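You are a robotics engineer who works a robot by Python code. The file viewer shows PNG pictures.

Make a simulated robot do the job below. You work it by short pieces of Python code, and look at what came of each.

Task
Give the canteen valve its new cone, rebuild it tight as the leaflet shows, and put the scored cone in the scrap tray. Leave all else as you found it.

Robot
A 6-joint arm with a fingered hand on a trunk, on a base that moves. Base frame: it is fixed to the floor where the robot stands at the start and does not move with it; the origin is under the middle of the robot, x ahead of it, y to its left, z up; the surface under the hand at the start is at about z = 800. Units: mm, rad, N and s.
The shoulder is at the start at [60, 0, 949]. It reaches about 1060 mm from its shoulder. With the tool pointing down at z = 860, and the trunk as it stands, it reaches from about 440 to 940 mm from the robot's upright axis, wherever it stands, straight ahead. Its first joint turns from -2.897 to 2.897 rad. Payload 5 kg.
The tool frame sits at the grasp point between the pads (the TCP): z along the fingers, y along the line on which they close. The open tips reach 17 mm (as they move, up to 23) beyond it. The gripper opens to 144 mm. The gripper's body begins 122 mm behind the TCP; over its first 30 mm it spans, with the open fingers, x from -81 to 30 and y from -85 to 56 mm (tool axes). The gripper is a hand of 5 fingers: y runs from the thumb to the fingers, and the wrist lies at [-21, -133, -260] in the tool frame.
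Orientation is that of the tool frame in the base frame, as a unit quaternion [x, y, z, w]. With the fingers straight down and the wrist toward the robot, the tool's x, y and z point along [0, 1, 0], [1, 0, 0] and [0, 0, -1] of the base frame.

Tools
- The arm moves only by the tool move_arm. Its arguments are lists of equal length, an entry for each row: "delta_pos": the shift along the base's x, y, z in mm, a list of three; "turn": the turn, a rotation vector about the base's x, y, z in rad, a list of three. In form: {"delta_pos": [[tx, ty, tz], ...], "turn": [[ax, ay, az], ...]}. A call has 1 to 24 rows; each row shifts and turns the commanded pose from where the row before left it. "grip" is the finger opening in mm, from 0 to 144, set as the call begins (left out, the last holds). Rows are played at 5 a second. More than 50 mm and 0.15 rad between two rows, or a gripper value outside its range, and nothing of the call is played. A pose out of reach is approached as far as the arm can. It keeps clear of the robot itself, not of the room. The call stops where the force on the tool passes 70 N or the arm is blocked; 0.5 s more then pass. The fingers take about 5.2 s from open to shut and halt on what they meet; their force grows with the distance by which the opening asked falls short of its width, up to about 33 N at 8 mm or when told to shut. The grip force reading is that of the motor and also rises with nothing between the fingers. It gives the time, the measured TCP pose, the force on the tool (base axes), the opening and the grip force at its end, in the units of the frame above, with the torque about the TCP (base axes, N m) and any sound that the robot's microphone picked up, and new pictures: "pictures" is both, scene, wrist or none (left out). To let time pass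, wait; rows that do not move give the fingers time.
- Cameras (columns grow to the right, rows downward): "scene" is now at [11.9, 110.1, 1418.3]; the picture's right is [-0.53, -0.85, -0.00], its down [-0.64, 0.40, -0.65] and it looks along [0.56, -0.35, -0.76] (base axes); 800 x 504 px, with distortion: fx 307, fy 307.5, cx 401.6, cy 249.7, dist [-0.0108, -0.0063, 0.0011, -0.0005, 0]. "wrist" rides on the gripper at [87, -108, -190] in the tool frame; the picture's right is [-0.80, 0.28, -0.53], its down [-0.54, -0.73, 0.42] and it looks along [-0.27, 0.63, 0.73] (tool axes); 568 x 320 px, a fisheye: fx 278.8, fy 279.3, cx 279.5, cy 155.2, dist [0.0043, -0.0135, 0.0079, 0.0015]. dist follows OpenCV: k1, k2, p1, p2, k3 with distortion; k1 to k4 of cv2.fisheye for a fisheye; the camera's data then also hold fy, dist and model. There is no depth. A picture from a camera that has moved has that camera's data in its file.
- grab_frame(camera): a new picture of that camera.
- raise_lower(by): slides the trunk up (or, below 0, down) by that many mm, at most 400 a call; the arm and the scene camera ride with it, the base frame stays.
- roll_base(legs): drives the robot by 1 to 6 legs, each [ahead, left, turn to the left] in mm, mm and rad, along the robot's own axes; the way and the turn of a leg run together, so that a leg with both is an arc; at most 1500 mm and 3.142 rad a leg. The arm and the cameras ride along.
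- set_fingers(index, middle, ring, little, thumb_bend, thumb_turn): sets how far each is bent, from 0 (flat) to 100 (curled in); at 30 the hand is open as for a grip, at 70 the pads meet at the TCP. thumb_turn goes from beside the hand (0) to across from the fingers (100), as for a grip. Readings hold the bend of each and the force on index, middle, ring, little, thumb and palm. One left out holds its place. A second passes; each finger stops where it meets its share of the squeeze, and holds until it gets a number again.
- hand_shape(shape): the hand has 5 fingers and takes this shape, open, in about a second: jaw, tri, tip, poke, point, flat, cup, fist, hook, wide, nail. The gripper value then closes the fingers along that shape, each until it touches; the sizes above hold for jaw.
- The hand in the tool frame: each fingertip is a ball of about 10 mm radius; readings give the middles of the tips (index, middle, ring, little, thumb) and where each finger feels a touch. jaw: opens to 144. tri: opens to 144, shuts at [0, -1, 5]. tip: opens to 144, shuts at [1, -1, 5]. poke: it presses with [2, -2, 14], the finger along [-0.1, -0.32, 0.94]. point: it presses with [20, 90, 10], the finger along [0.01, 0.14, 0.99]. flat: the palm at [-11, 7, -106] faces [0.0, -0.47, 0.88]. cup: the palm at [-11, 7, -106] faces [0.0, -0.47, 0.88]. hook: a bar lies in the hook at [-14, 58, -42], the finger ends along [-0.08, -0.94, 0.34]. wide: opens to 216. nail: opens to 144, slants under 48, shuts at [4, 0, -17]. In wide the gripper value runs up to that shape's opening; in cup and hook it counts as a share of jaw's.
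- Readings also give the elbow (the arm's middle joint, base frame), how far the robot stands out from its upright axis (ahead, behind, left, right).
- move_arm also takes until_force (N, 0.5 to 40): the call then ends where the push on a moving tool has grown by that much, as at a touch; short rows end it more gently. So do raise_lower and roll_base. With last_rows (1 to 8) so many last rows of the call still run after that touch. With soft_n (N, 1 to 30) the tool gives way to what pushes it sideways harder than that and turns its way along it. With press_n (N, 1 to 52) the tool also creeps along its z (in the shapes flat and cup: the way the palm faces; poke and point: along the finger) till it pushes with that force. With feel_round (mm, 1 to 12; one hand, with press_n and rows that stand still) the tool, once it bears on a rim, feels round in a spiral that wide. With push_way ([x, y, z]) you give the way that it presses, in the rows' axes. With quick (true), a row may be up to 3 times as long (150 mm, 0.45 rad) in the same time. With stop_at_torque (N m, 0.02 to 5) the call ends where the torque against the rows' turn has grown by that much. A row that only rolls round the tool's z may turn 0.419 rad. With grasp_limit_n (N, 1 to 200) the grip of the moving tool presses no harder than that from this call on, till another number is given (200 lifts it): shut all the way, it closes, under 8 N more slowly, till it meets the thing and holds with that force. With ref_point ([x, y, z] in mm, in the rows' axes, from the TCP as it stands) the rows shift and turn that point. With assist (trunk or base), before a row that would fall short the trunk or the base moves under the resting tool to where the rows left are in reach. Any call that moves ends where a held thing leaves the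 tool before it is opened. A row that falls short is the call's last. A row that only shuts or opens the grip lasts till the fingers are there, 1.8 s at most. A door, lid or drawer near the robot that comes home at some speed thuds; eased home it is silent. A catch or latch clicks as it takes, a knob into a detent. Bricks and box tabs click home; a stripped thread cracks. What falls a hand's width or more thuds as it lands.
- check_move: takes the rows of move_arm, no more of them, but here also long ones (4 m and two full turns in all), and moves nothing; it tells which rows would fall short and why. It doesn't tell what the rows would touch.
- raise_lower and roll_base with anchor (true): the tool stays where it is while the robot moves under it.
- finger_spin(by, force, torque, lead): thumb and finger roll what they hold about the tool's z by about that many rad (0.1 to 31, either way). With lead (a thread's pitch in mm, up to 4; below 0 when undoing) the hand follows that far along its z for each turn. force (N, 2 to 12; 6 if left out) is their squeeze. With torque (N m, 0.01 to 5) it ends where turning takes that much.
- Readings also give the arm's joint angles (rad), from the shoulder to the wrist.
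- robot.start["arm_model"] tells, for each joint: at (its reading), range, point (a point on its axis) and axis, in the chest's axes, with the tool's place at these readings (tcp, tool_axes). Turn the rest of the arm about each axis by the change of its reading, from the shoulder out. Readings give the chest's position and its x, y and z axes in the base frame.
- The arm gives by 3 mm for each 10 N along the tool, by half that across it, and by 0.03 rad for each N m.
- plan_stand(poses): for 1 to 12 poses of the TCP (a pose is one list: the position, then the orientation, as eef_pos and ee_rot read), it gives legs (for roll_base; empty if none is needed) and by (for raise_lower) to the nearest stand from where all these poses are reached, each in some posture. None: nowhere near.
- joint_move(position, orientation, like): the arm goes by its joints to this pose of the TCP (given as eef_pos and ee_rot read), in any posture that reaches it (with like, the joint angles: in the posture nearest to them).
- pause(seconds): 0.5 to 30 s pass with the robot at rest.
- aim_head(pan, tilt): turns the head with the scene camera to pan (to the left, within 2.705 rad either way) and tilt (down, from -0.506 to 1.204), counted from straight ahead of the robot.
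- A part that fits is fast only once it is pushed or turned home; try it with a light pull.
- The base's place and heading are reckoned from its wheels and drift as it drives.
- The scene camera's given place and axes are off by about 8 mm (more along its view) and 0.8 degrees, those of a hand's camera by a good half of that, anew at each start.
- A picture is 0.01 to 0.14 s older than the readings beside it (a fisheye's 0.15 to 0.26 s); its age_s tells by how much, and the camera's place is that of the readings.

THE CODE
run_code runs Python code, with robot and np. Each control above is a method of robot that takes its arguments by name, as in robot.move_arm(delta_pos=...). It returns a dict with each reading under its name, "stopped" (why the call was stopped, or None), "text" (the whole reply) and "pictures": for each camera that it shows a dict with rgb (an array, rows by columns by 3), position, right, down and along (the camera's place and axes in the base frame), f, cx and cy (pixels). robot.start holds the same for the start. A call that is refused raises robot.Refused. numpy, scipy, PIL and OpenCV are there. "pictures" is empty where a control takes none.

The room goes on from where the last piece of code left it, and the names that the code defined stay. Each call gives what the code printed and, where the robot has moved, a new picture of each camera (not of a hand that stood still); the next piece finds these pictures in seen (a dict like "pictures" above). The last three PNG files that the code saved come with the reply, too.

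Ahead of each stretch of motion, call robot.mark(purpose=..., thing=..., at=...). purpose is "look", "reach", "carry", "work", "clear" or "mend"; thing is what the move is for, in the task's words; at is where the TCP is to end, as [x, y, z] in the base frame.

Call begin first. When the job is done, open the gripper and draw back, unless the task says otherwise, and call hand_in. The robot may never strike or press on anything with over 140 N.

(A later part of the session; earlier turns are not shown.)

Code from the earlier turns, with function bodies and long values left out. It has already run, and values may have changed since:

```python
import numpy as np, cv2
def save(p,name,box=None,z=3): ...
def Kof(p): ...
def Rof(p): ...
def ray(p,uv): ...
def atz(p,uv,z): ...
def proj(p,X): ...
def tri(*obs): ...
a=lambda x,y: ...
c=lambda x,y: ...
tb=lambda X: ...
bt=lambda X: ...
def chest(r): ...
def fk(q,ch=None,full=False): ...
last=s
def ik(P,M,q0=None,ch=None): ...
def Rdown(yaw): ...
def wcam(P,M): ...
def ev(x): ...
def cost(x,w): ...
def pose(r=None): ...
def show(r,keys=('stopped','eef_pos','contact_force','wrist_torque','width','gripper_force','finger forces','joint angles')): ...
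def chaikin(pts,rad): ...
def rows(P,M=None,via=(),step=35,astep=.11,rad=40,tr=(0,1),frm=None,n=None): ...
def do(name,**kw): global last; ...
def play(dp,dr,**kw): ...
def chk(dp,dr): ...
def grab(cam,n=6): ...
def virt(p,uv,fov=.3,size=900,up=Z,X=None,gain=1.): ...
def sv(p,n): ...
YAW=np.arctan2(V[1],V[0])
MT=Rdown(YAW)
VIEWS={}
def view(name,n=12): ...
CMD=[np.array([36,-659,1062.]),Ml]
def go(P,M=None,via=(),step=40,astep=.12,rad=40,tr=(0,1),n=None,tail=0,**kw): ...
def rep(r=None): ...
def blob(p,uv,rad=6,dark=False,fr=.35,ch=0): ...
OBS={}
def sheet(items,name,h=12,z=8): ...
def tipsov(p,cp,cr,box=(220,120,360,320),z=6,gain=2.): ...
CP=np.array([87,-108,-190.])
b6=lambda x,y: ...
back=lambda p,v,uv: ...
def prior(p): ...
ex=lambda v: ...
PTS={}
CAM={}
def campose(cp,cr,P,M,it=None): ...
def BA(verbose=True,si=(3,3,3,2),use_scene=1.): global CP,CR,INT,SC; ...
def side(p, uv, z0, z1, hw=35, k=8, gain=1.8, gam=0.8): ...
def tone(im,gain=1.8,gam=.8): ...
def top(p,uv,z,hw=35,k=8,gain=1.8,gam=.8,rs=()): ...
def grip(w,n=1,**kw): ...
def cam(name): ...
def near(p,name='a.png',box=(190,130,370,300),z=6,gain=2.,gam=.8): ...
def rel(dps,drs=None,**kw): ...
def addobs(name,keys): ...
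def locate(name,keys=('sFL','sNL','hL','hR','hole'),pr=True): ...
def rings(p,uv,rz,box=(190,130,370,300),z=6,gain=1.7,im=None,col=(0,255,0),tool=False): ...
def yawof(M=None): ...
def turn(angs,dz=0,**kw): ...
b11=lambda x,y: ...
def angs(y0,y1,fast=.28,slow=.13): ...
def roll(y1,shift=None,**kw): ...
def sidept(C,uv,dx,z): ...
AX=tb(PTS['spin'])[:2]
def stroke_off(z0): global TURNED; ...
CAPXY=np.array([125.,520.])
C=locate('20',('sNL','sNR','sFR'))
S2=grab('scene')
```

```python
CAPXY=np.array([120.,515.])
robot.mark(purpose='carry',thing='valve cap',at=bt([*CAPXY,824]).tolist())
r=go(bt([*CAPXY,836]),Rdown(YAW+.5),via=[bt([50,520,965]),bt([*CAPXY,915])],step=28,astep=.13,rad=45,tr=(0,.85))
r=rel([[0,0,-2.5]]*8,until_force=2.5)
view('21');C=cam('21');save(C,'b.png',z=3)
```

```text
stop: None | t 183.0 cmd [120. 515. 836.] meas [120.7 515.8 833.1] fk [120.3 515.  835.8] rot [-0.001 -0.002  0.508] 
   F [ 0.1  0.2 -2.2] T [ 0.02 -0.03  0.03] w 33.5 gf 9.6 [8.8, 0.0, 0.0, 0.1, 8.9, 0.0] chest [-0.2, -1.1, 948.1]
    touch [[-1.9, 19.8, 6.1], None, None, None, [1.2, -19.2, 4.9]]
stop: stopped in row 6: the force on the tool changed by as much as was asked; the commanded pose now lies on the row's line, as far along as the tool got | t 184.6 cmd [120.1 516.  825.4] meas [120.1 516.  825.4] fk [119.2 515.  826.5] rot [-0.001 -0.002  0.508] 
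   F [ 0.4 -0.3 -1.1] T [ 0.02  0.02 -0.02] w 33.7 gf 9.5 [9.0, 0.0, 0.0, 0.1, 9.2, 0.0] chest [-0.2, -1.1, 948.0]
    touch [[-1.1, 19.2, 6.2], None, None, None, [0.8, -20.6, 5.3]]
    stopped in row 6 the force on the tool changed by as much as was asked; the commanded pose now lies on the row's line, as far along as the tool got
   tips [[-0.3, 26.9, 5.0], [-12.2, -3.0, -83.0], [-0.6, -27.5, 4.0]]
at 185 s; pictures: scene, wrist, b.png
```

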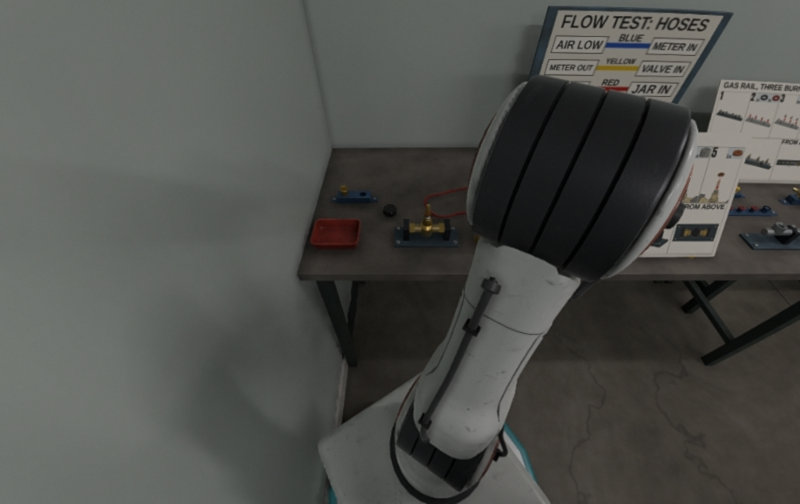

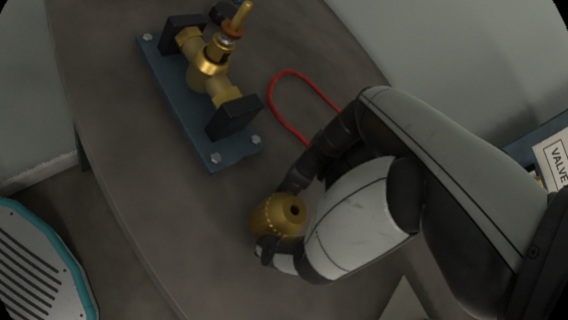

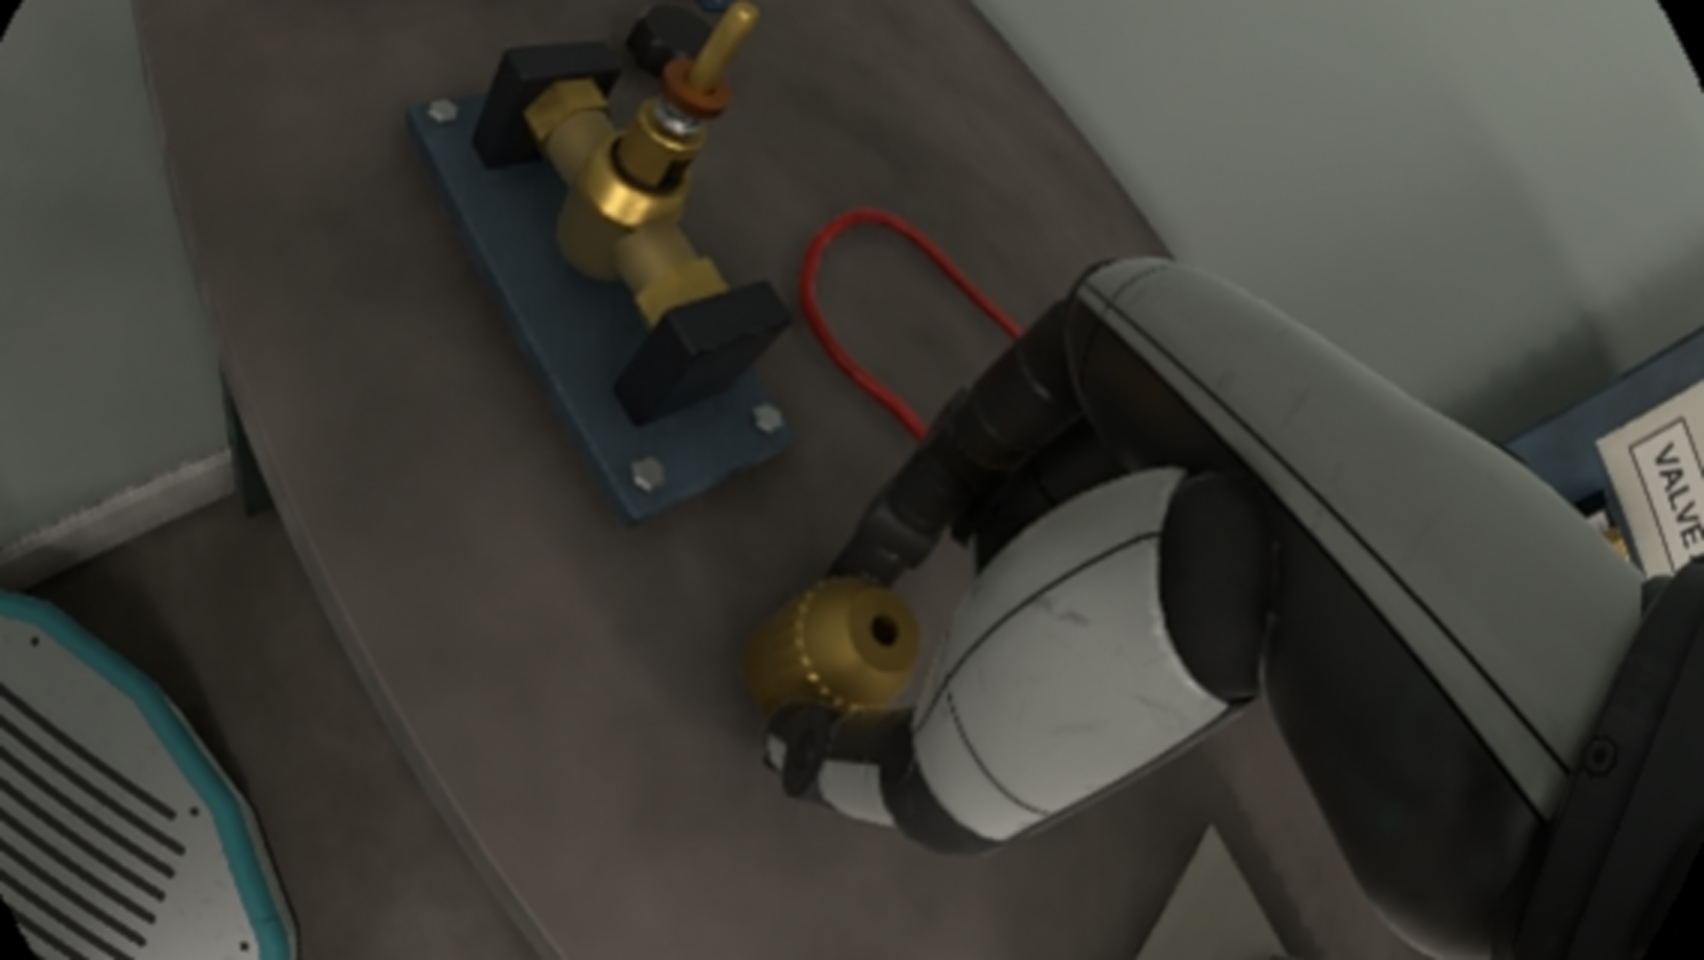

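```python
CMD[0]=bt([*CAPXY,826.3])
robot.mark(purpose='clear',thing='valve cap',at=bt([*CAPXY,880]).tolist())
r=grip(50)
view('22');C=locate('22',('sNL','sNR','sFR'))
S3=grab('scene');SC3=dict(SC);SC3['rgb']=S3['rgb']
sv(np.hstack([side(C,AX,805,930,hw=25,k=9,gain=1.8),side(SC3,AX,805,930,hw=25,k=9,gain=1.8),side(CAM['20'],AX,805,930,hw=25,k=9,gain=1.5)]),'a.png')
d=tb(C['position'])-[*AX,870];print(d,d[2]/np.hypot(*d[:2]),np.degrees(np.arctan2(d[1],d[0])))
capuv=blob(C,c(884,630),8,True);CAPT=tb(atz(C,capuv,846.5));print(CAPT);CAP_POSE=C['pose']
```

```text
stop: None | t 186.1 cmd [120.  515.  826.3] meas [120.3 515.9 825.7] fk [118.7 515.  827.6] rot [-0.001 -0.002  0.508] 
   F [ 0.3 -0.5 -1.3] T [-0.01 -0.01  0.01] w 50.0 gf 0.2 [0.0, 0.0, 0.0, 0.0, 0.1, 0.0] chest [-0.2, -1.1, 948.1]
    mean force [0.21, 0.1, -0.32]
   tips [[-0.2, 35.3, 5.2], [-12.0, -6.4, -67.8], [0.0, -37.0, 3.9]]
22 TCP by picture [120.2 515.4 825.2] [-0.001 -0.005  0.508] res [0.07 0.07 0.07]
[ 119.073 -151.679  146.474] 0.7595856108121863 -51.866901726349866
[120.604 514.873 846.5  ]
at 186 s; pictures: scene, wrist, a.png
```

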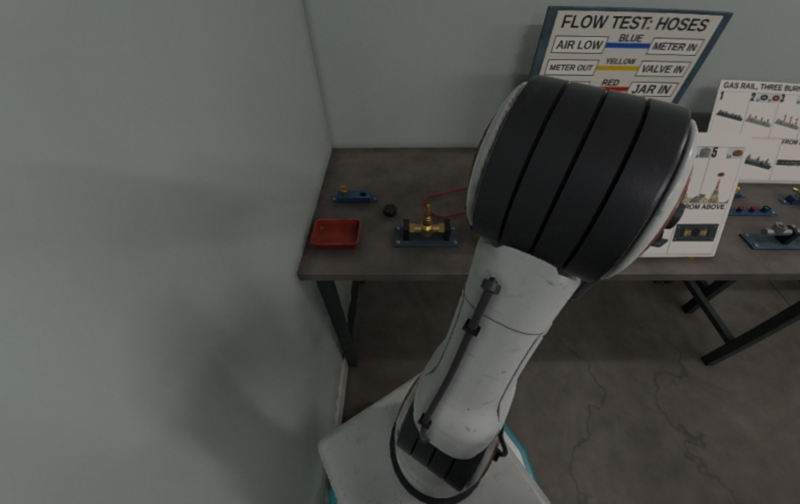

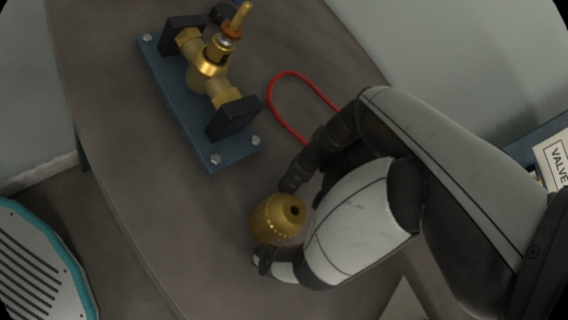

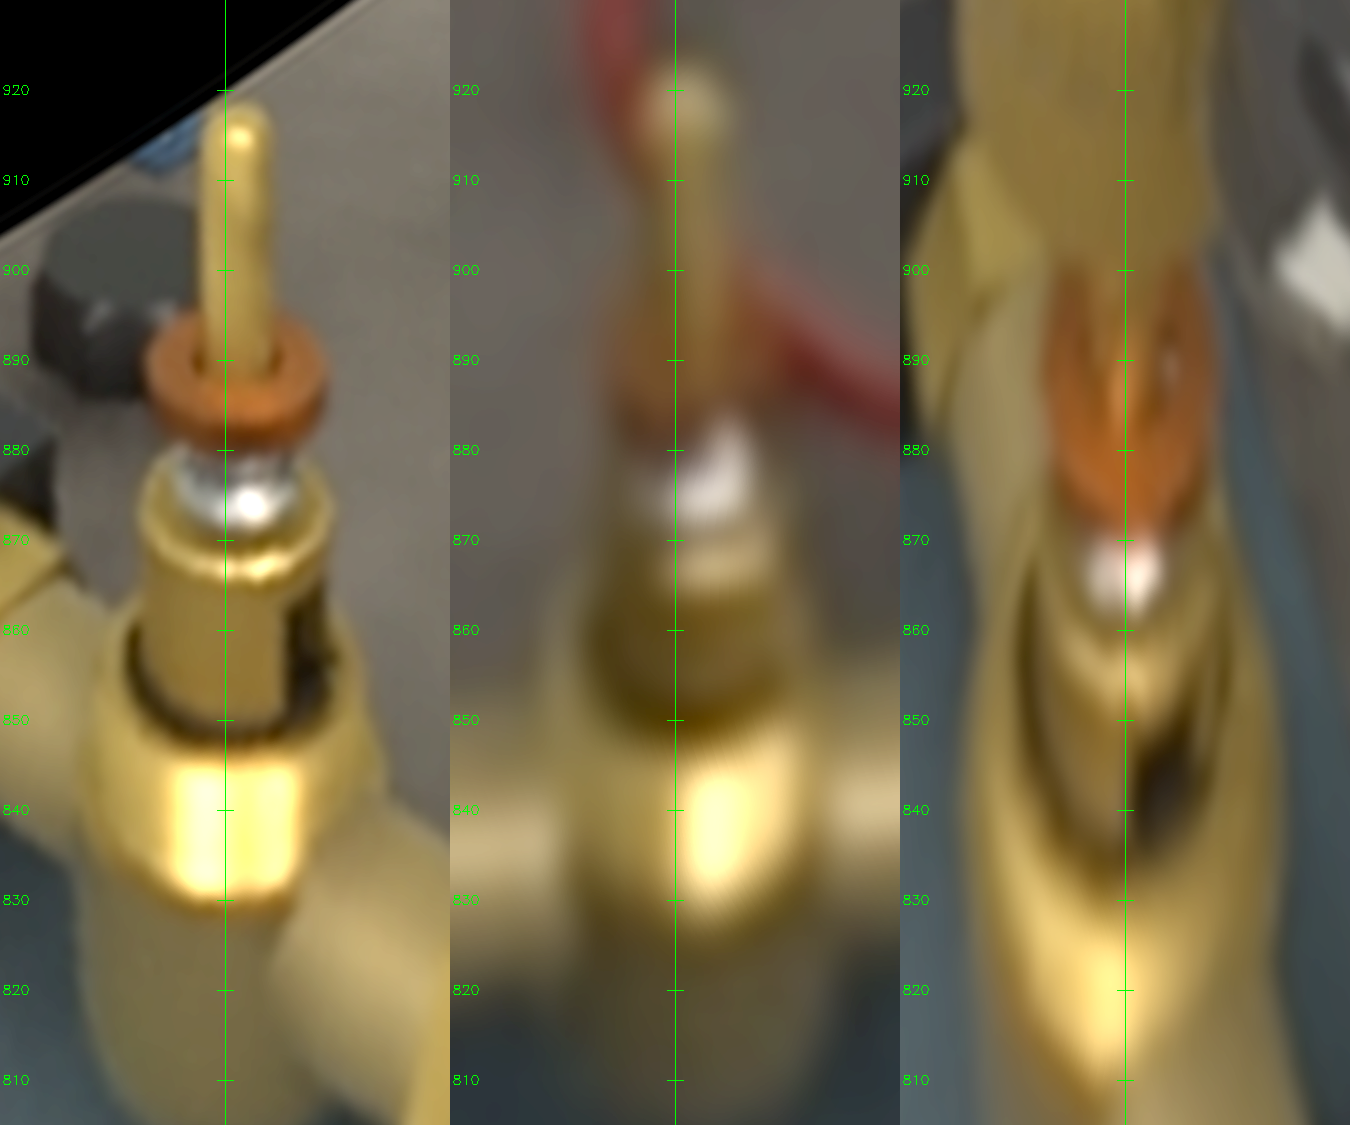

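```python
OBS['22']=dict(VIEWS['22']['obs']);OBS['22']['spin']=sidept(CAM['22'],AX,1.25,916.8)
OBS['20']=dict(VIEWS['20']['obs'])
BA(si=(.7,.5,.5,.5));print(tb(PTS['spin']),tb(PTS['knob']),tb((PTS['sFL']+PTS['sNR'])/2),CP)
HOLE=tb(PTS['hole']);CONE=tb(PTS['hL']+PTS['hR']-PTS['hole'])[:2];print(HOLE,CONE)
sv(np.hstack([top(CAM[v],HOLE,HOLE[2],hw=20,k=14,gain=3,gam=.6,rs=[10]) for v in('7','11','2b')]),'a.png')
sv(np.hstack([top(CAM[v],CONE,851.3,hw=20,k=14,gain=1.5,rs=[10]) for v in('7','11','0')]),'b.png')
```

```text
0 rms 0.47 max blue 1.85 [ 202.6  481.7 1063.8] [ 0.001 -0.     0.556]
2b rms 0.37 max blue 1.58 [ 45.  499.7 999.1] [-0.001  0.001 -0.004]
3 rms 0.15 max sNL 0.33 [-31.2 535.  954.9] [-0.002  0.002 -0.001]
1 rms 0.18 max lBL 0.2 [ 540.1  376.9 1062. ] [ 0.138 -0.082 -0.666]
4 rms 0.2 max sFL 0.39 [-25.9 525.2 922.2] [-0.002 -0.    -0.003]
5 rms 0.1 max hR 0.14 [-25.8 524.8 930.8] [-0.    -0.    -0.003]
7 rms 0.19 max hR 0.44 [-126.1  620.   817.1] [-0.002  0.    -0.002]
9 rms 0.16 max sFL 0.28 [-24.  526.3 949.2] [-0.001 -0.    -0.004]
12 rms 0.32 max tNL 0.83 [-28.6 529.8 874.2] [0.003 0.    1.882]
11 rms 0.12 max spin 0.24 [-25.8 528.3 874. ] [-0.003  0.001 -0.003]
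14 rms 0.61 max blue 1.44 [-25.7 526.6 878. ] [-0.003 -0.003 -2.09 ]
13 rms 0.2 max tNL 0.45 [-29.2 526.6 875.8] [ 0.003 -0.002  1.71 ]
15 rms 0.25 max spin 0.47 [-25.6 526.5 879.1] [0.008 0.002 1.858]
22 rms 0.35 max spin 0.9 [120.2 515.4 825.5] [-0.001 -0.006  0.508]
20 rms 0.17 max sNR 0.26 [-26.7 527.2 955.8] [ 0.002 -0.005  1.854]
scene {'sFL': [0.0, 0.0], 'sNL': [0.0, 0.2], 'sNR': [-0.2, -0.0], 'sFR': [0.1, -0.1], 'hL': [-0.1, 0.0], 'hR': [0.2, 0.3], 'hole': [-0.2, 0.3], 'tNL': [0.1, -0.3], 'tFL': [0.0, -0.2], 'knob': [0.0, -0.1]}
tips [[-0.6, 1.0], [-0.4, 0.6], [0.2, 0.2], [1.0, -0.5], [0.7, -0.6], [0.6, -0.6], [2.0, -0.2]]
cost 64.75734623197083 15 mount [ 5.314 -2.225 -1.585] [-0.006 -0.008  0.   ] [0.49  0.593 0.728] [0.002 0.002 0.002] scene [ 4.136 -6.423 -4.048] [ 0.003  0.003 -0.012] int [-0.305 -0.022  0.148 -0.1    0.153 -0.024 -0.055] [0.574 0.473 0.485 0.433 0.686 0.496 0.497]
bTL [ 271.4  885.8 1238.8] [2.1 2.8 1.5]
blue [120.2 691.4 807.7] [2.1 2.4 1.6]
h1t [209.  758.3 808.2] [1.6 1.8 1.8]
h2c [195.1 650.4 808.6] [0.9 1.1 1.3]
hL [-296.5  690.1  804.3] [1.  0.6 0.8]
hR [-171.4  688.5  804.3] [0.7 0.5 0.8]
hole [-206.8  688.9  820.8] [0.8 0.5 0.8]
knob [-26.1 526.3 926.3] [0.4 0.4 1. ]
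lBL [294.7 451.9 803.9] [1.  1.  2.6]
pTL [ 294.8  875.1 1232.1] [2.  2.9 1.5]
sFL [-100.8  552.2  813.3] [0.3 0.3 0.5]
sFR [ 49.3 550.3 813.3] [0.3 0.2 0.5]
sNL [-101.2  501.9  813.3] [0.3 0.3 0.5]
sNR [ 48.8 500.1 813.3] [0.2 0.2 0.5]
spin [-26.4 526.8 917.5] [0.3 0.3 0.6]
tFL [-342.   985.   799.7] [3.7 1.8 1.5]
tNL [-349.9  411.3  799.9] [1.1 1.2 0.6]
[-26.413 526.804 917.488] [-26.11  526.303 926.33 ] [-26.005 526.147 813.324] [  92.014 -110.225 -191.285]
[-206.778  688.889  820.832] [-261.101  689.761]
at 186 s; pictures: a.png, b.png
```

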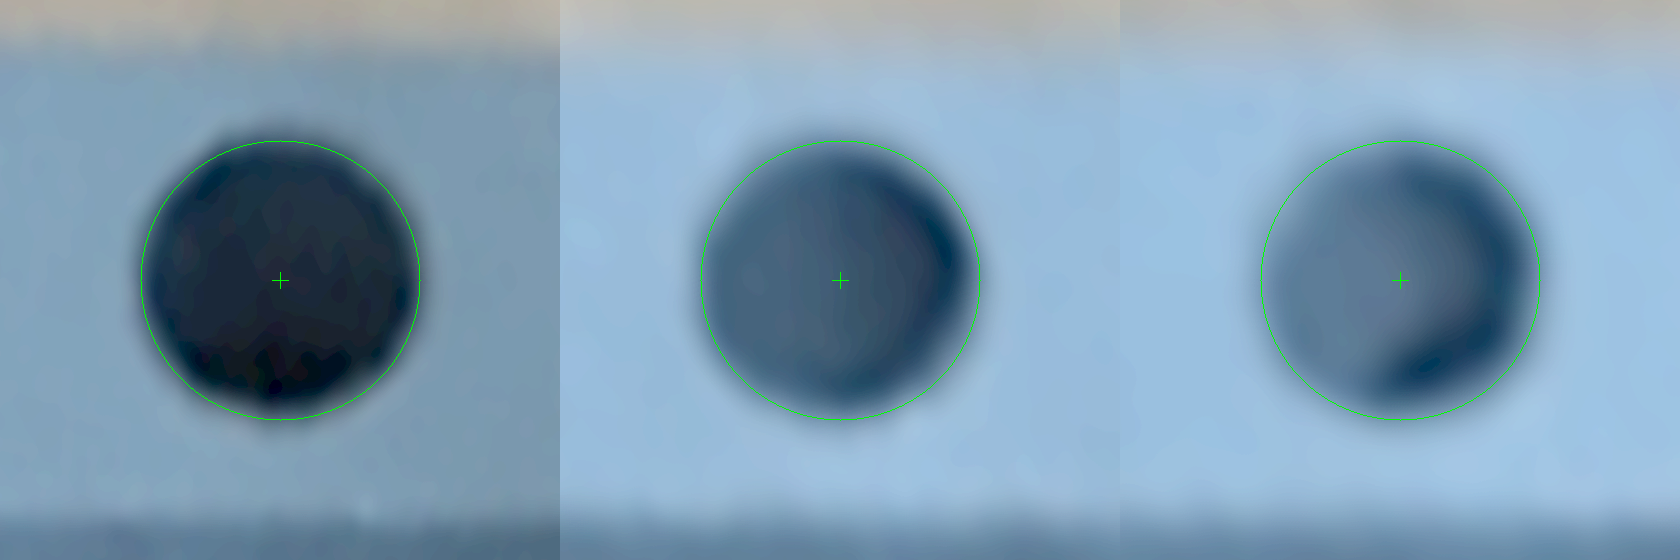

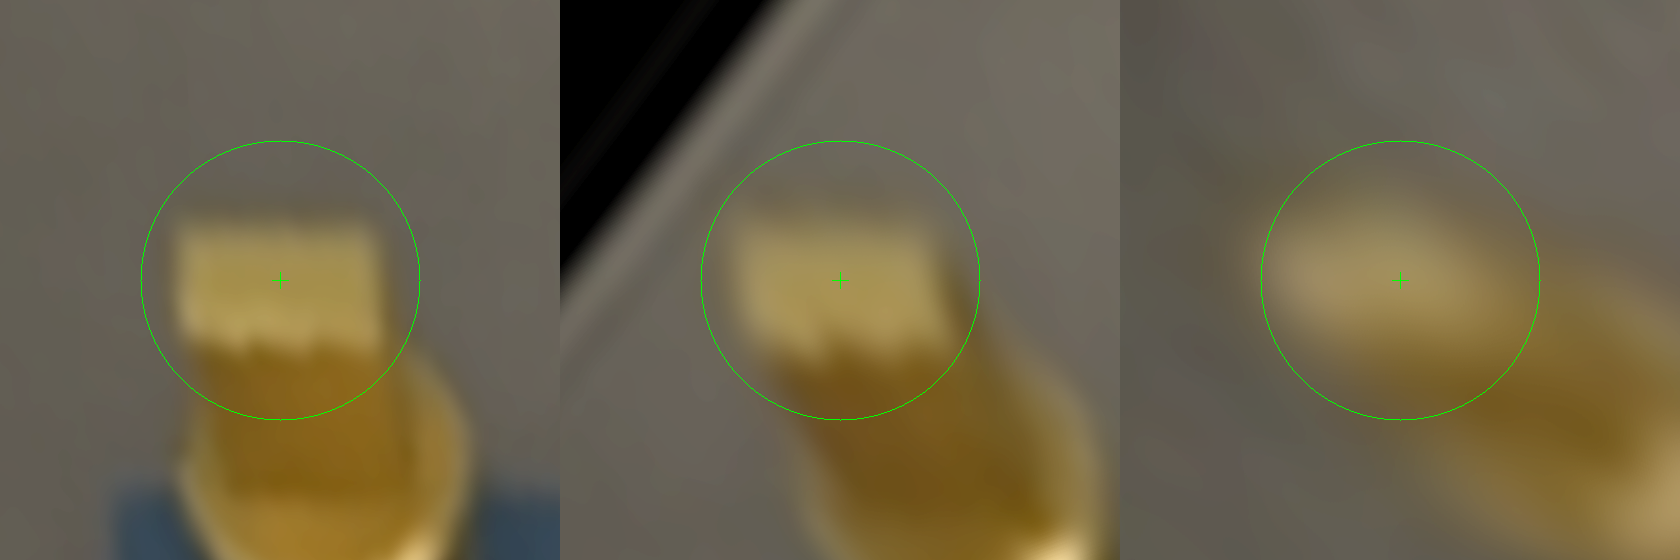

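```python
AX=np.array([-26.3,526.7])
r=go(bt([112,516,882]),via=[bt([*CAPXY,868])],step=20,rad=10)
G=bt([-25.8,527.7,911.5])
robot.mark(purpose='reach',thing='valve spindle',at=G.tolist())
r=go(G,MT,via=[bt([40,527.7,915])],step=22,rad=35,tr=(0,.7),grip=18,tail=1)
view('23');C=locate('23',('sFL','sNL','hL','hR','hole'));print(r['fingertips'])
def ballov(C,im,box,z):
    for i in (0,4):
        X=C['pose'][0]+C['pose'][1]@np.array(C['r']['fingertips'][i]);uv=proj(C,X);rr=279*9.3/np.linalg.norm(X-C['position'])
        cv2.circle(im,tuple(((uv-box[:2]+.5)*z-.5).round().astype(int).tolist()),int(rr*z),(0,255,255),1)
    return im
BX=(215,175,325,265)
sv(ballov(C,rings(C,AX,[(3.5,917.5),(10,890),(10.4,875),(12,857)],box=BX,z=11),BX,11),'a.png')
```

```text
stop: None | t 187.4 cmd [112. 516. 882.] meas [112.8 516.6 880.7] fk [111.3 515.3 882.2] rot [-0.    -0.005  0.508] 
   F [ 1.   1.1 -0.6] T [-0.01  0.    0.02] w 50.3 gf 0.0 [0.0, 0.0, 0.0, 0.0, 0.0, 0.1] chest [-0.2, -1.0, 948.1]
stop: None | t 189.5 cmd [-25.8 527.7 911.5] meas [-25.6 527.7 911.3] fk [-26.7 527.4 911.9] rot [ 0.    -0.012  0.005] 
   F [-0.4  1.3 -0.5] T [-0.01 -0.03 -0.01] w 17.7 gf 0.1 [0.0, 0.2, 0.0, 0.1, 0.0, 0.1] chest [0.6, 0.8, 949.7]
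23 TCP by picture [-23.8 527.2 909.7] [ 0.001 -0.016 -0.005] res [6.16 5.43 0.76 1.99 1.19]
[[1.6, 18.5, 5.6], [-11.9, -5.3, -66.6], [-34.9, -10.2, -79.3], [-51.6, -12.0, -88.3], [0.8, -19.2, 3.0]]
at 190 s; pictures: scene, wrist, a.png
```

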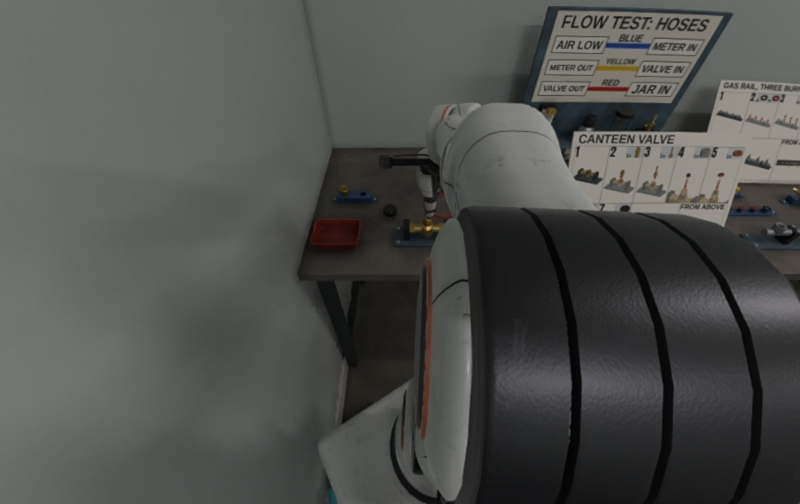

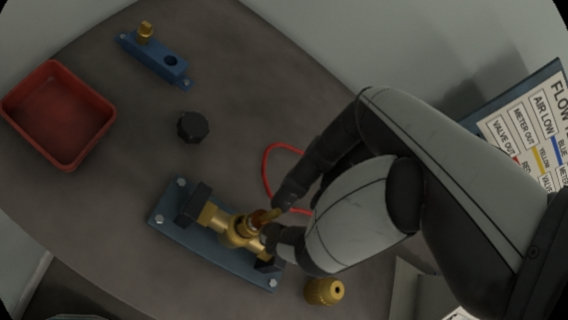

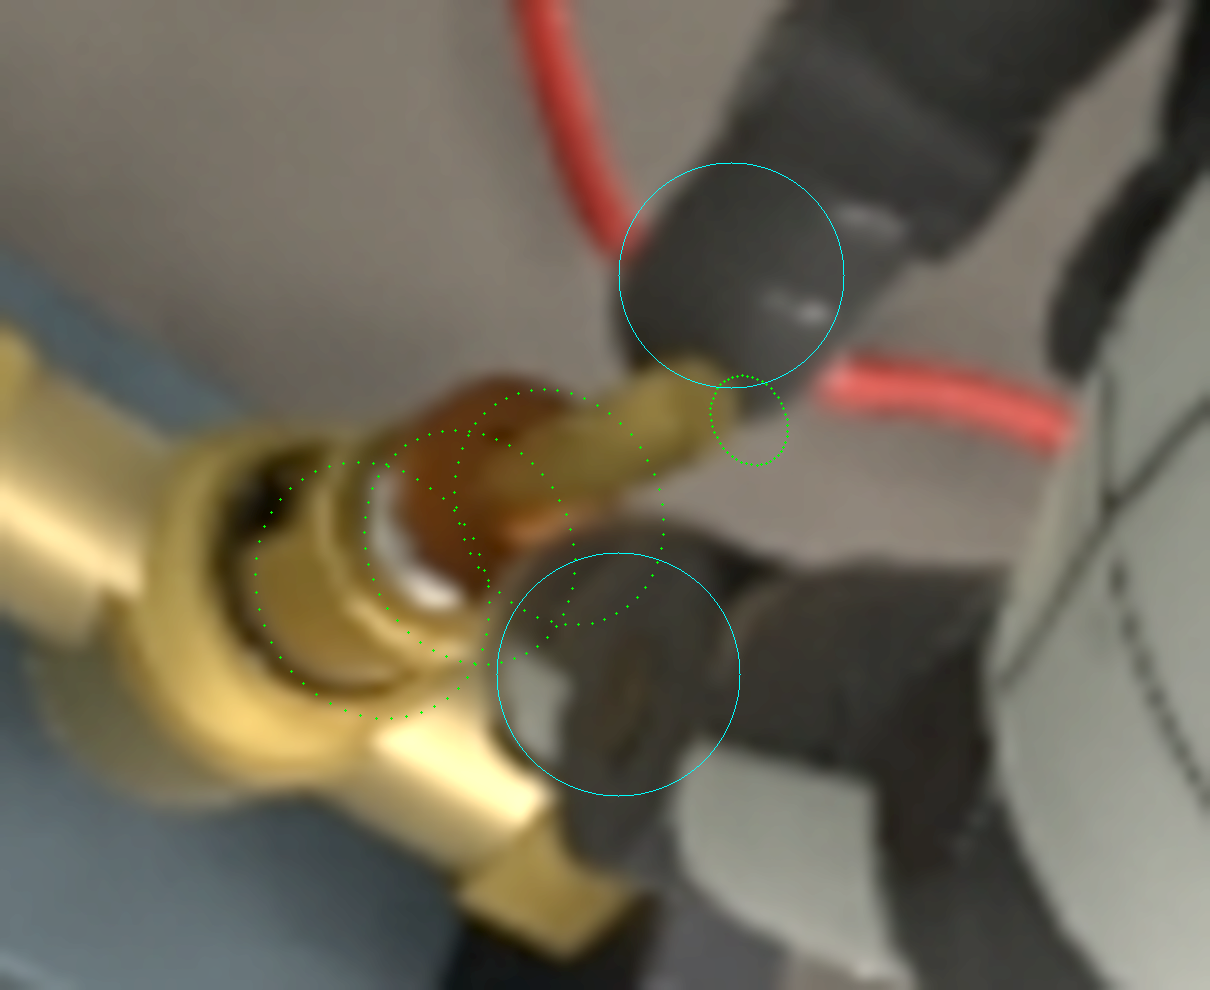

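```python
def view(name,n=12,wait=True):
    if wait: do('pause',seconds=.5)
    p=grab('wrist',n);p['r']=last;VIEWS[name]=p;return p
view('23');rep();C=locate('23',('sFL','sNL','sNR','hL','hR','hole'));print(last['fingertips'])
sv(ballov(C,rings(C,AX,[(3.5,917.5),(10,890),(10.4,875),(12,857)],box=BX,z=11),BX,11),'a.png')
```

```text
stop: None | t 190.0 cmd [-25.8 527.7 911.5] meas [-25.3 527.6 911.4] fk [-26.1 528.  913. ] rot [ 0.001 -0.01   0.005] 
   F [-0.   0.6 -0.2] T [0.   0.   0.03] w 17.7 gf 0.1 [0.0, 0.0, 0.0, 0.0, 0.0, 0.0] chest [0.5, 0.7, 949.7]
    mean force [-0.38, -0.01, 0.28]
23 TCP by picture [-25.3 527.9 911.1] [ 0.002 -0.01   0.005] res [0.21 0.15 0.13 0.17 0.24 0.09]
[[1.6, 18.5, 5.6], [-11.9, -5.3, -66.6], [-34.9, -10.2, -79.3], [-52.0, -11.2, -88.3], [0.8, -19.2, 3.0]]
at 190 s; pictures: scene, wrist, a.png
```

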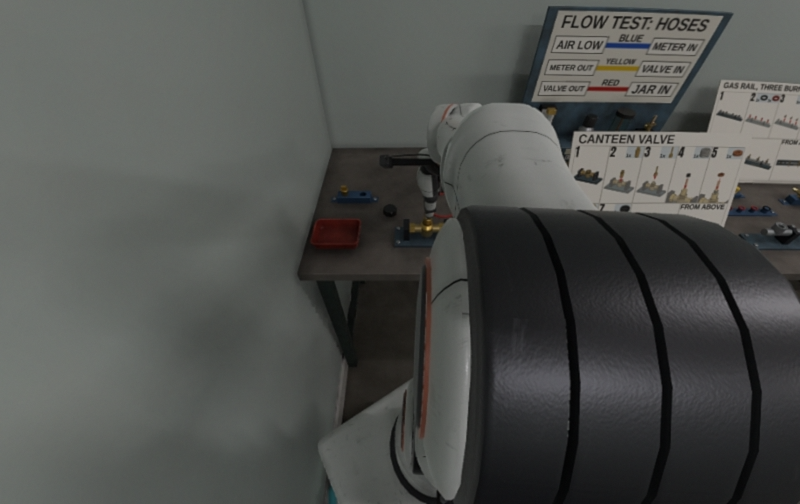

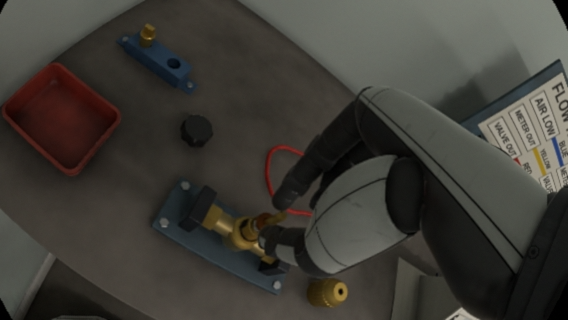

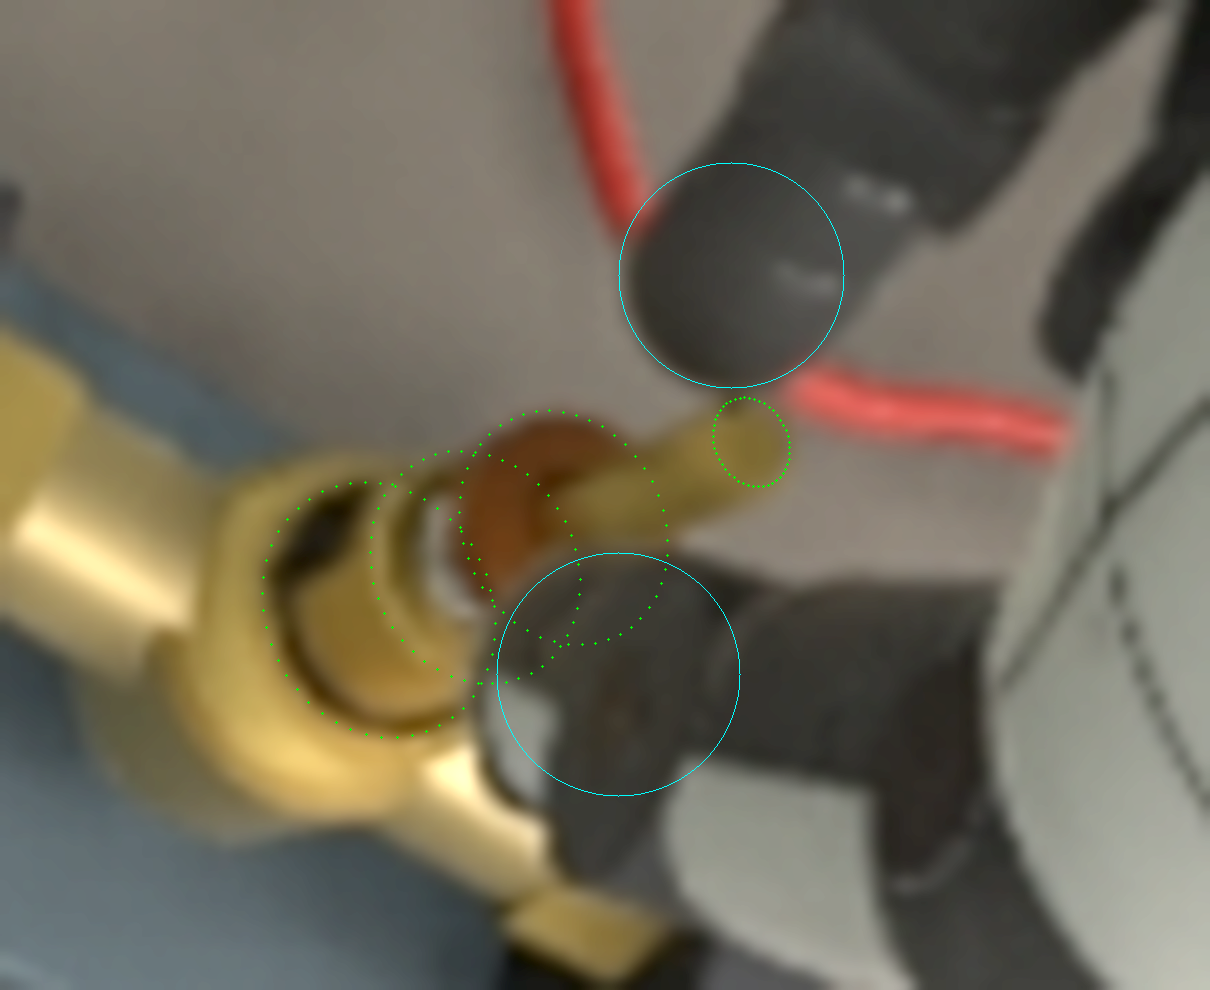

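```python
r=grip(0,grasp_limit_n=8)
view('24');C=locate('24',('sFL','sNL','sNR','hL','hR','hole'))
sv(ballov(C,rings(C,AX,[(3.5,917.5),(10,890),(10.4,875),(12,857)],box=BX,z=11),BX,11),'a.png')
if last['finger forces'][0]>4 and last['finger forces'][4]>4:
    SPXY=np.array([-165.,555.])
    robot.mark(purpose='carry',thing='valve spindle',at=bt([*SPXY,856]).tolist())
    r=rel([[0,0,1.5],[0,0,2.5]]+[[0,0,4]]*6,until_force=4)
    view('25');C=locate('25',('sFL','sNL','sNR','hL','hR','hole'))
    sv(rings(C,AX,[(12,857)],box=BX,z=11),'b.png')
```

```text
stop: None | t 191.5 cmd [-25.8 527.7 911.5] meas [-25.3 527.7 911.2] fk [-26.4 527.4 912.1] rot [ 0.002 -0.008  0.003] 
   F [-0.   0.2  0.7] T [0.01 0.03 0.  ] w 4.4 gf 8.0 [6.5, 0.1, 0.1, 0.1, 6.4, 0.0] chest [0.6, 0.7, 949.7]
    mean force [0.21, 0.14, 0.03]
    touch [[1.7, 3.8, 4.7], None, None, None, [0.1, -3.8, 3.4]]
   tips [[1.6, 10.7, 6.2], [-11.6, -5.2, -75.8], [0.0, -12.3, 3.7]]
24 TCP by picture [-25.3 527.9 911. ] [ 0.002 -0.009  0.005] res [0.13 0.11 0.13 0.17 0.33 0.07]
stop: None | t 194.1 cmd [-25.8 527.7 939.5] meas [-26.3 527.7 939.8] fk [-27.2 527.  940.4] rot [ 0.002 -0.008  0.003] 
   F [-0.5 -0.2 -0.9] T [ 0.01 -0.01  0.01] w 4.4 gf 8.0 [6.3, 0.0, 0.0, 0.1, 6.3, 0.1] chest [0.6, 0.7, 949.7]
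    touch [[1.2, 3.3, 5.0], None, None, None, [0.9, -4.3, 4.1]]
   tips [[1.6, 10.7, 6.2], [-11.9, -4.4, -83.4], [0.0, -12.3, 3.7]]
25 TCP by picture [-25.9 527.1 939. ] [ 0.002 -0.009  0.005] res [0.16 0.1  0.08 0.14 0.09 0.13]
at 195 s; pictures: scene, wrist, a.png, b.png
```

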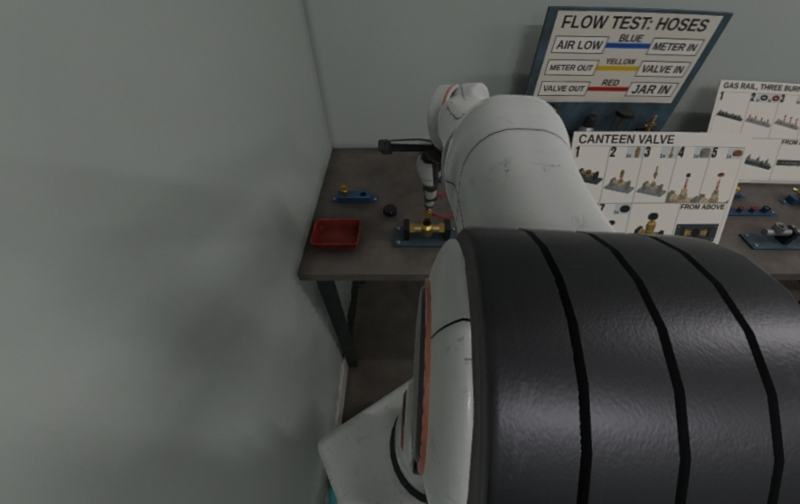

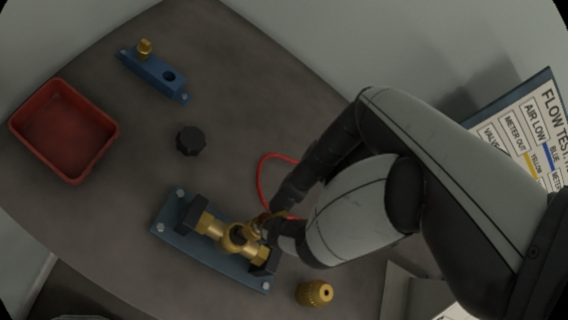

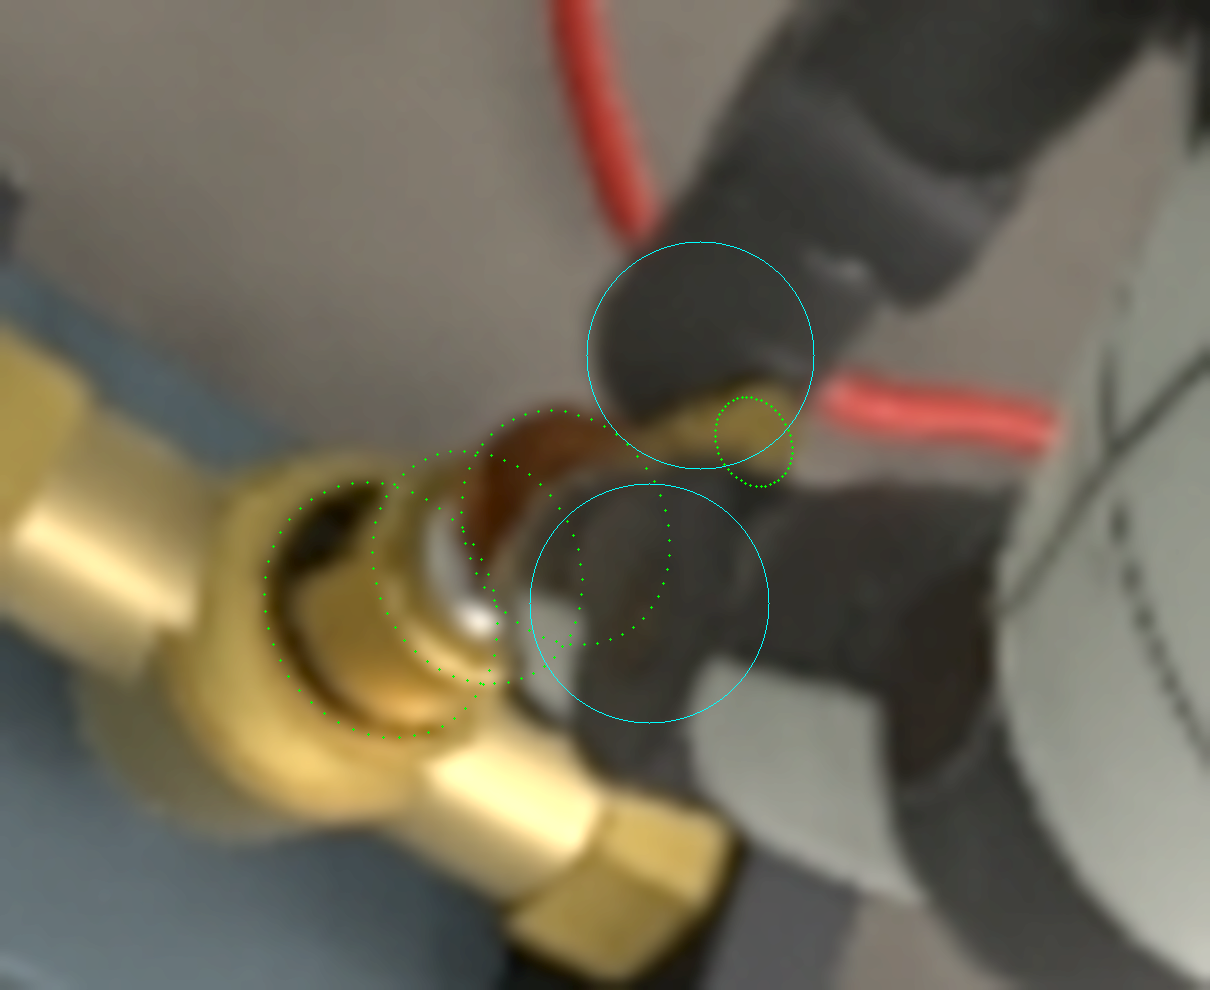

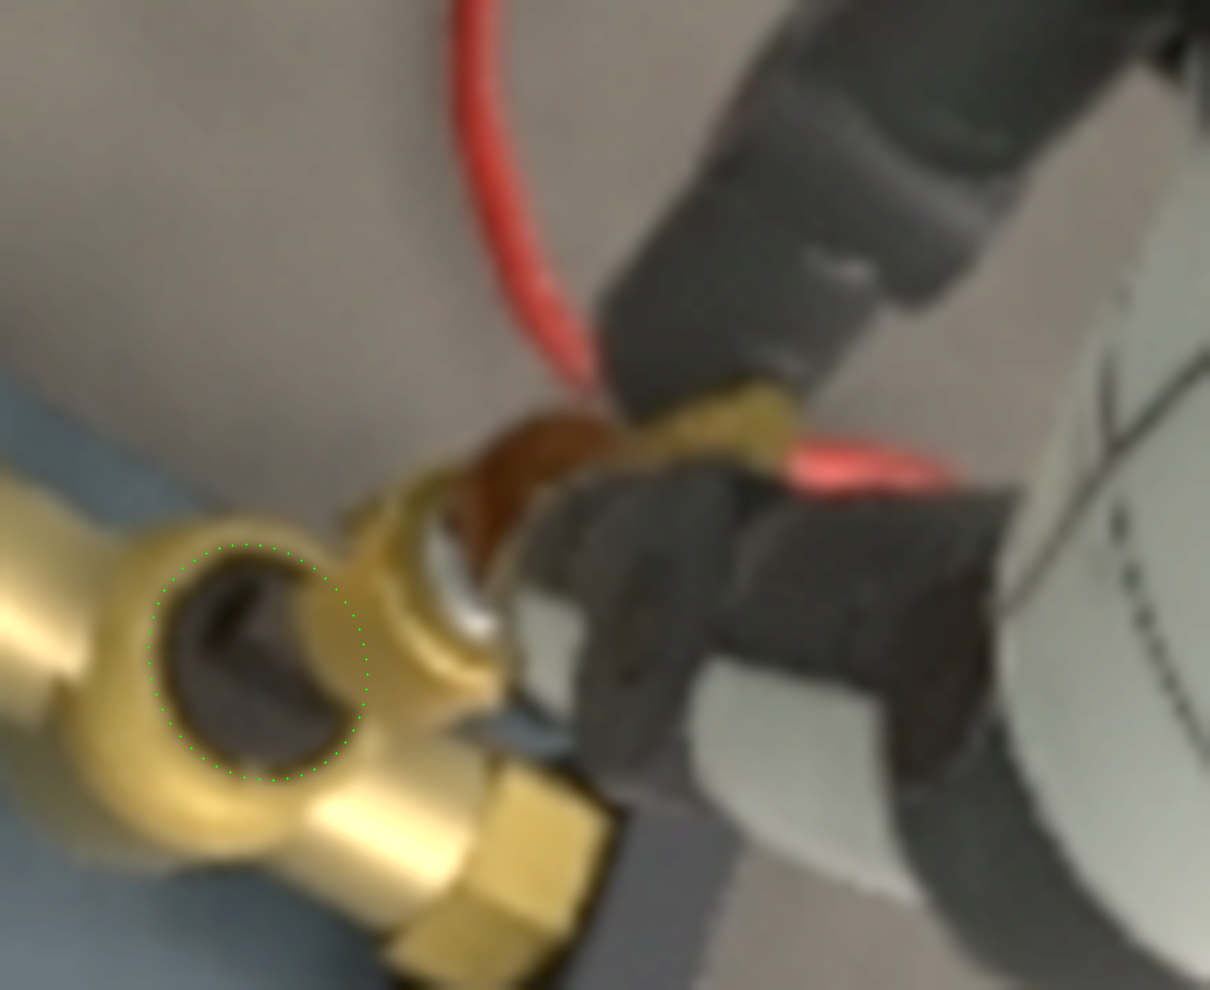

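```python
r=go(bt([*SPXY,865]),via=[bt([-160,554,948])],step=22,rad=35)
r=rel([[0,0,-1.5]]*12,until_force=1.8)
view('26');rep();C=locate('26',('sFL','hL','hR','hole'))
near(C,'a.png',BX,11)
```

```text
stop: None | t 198.2 cmd [-165.  555.  865.] meas [-165.8  554.   864.7] fk [-165.7  554.4  865.7] rot [ 0.001 -0.003  0.005] 
   F [ 0.2  0.1 -0.3] T [-0.   -0.01 -0.02] w 8.2 gf 8.0 [6.6, 0.0, 0.0, 0.1, 6.8, 0.1] chest [0.9, 0.9, 949.7]
    touch [[0.8, 4.7, 5.4], None, None, None, [0.2, -3.4, 4.2]]
stop: stopped in row 11: the force on the tool changed by as much as was asked; the commanded pose now lies on the row's line, as far along as the tool got | t 201.0 cmd [-166.7  556.2  853.1] meas [-166.7  556.2  853.1] fk [-165.1  555.   852.5] rot [ 0.001 -0.003  0.005] 
   F [-0.6  1.  -0.1] T [-0.01 -0.01  0.02] w 4.6 gf 8.0 [6.2, 0.1, 0.0, 0.0, 6.4, 0.0] chest [0.9, 0.9, 949.7]
    touch [[0.5, 4.2, 5.2], None, None, None, [1.7, -4.1, 4.3]]
    stopped in row 11 the force on the tool changed by as much as was asked; the commanded pose now lies on the row's line, as far along as the tool got
   tips [[2.6, 11.8, 5.4], [-11.8, -3.1, -83.8], [1.4, -12.7, 3.9]]
stop: None | t 201.5 cmd [-166.7  556.2  853.1] meas [-164.7  555.   853.3] fk [-165.1  554.6  853. ] rot [ 0.001 -0.003  0.005] 
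   F [ 0.2 -0.1 -1.2] T [ 0.01  0.04 -0.01] w 4.6 gf 7.9 [6.3, 0.1, 0.0, 0.1, 6.3, 0.0] chest [0.9, 0.9, 949.6]
    mean force [-0.08, -0.46, -0.56]
    touch [[1.1, 4.2, 5.4], None, None, None, [0.4, -4.0, 3.8]]
26 TCP by picture [-164.8  553.5  852.9] [ 0.001 -0.004  0.007] res [0.6  0.2  0.31 0.16]
at 201 s; pictures: scene, wrist, a.png
```

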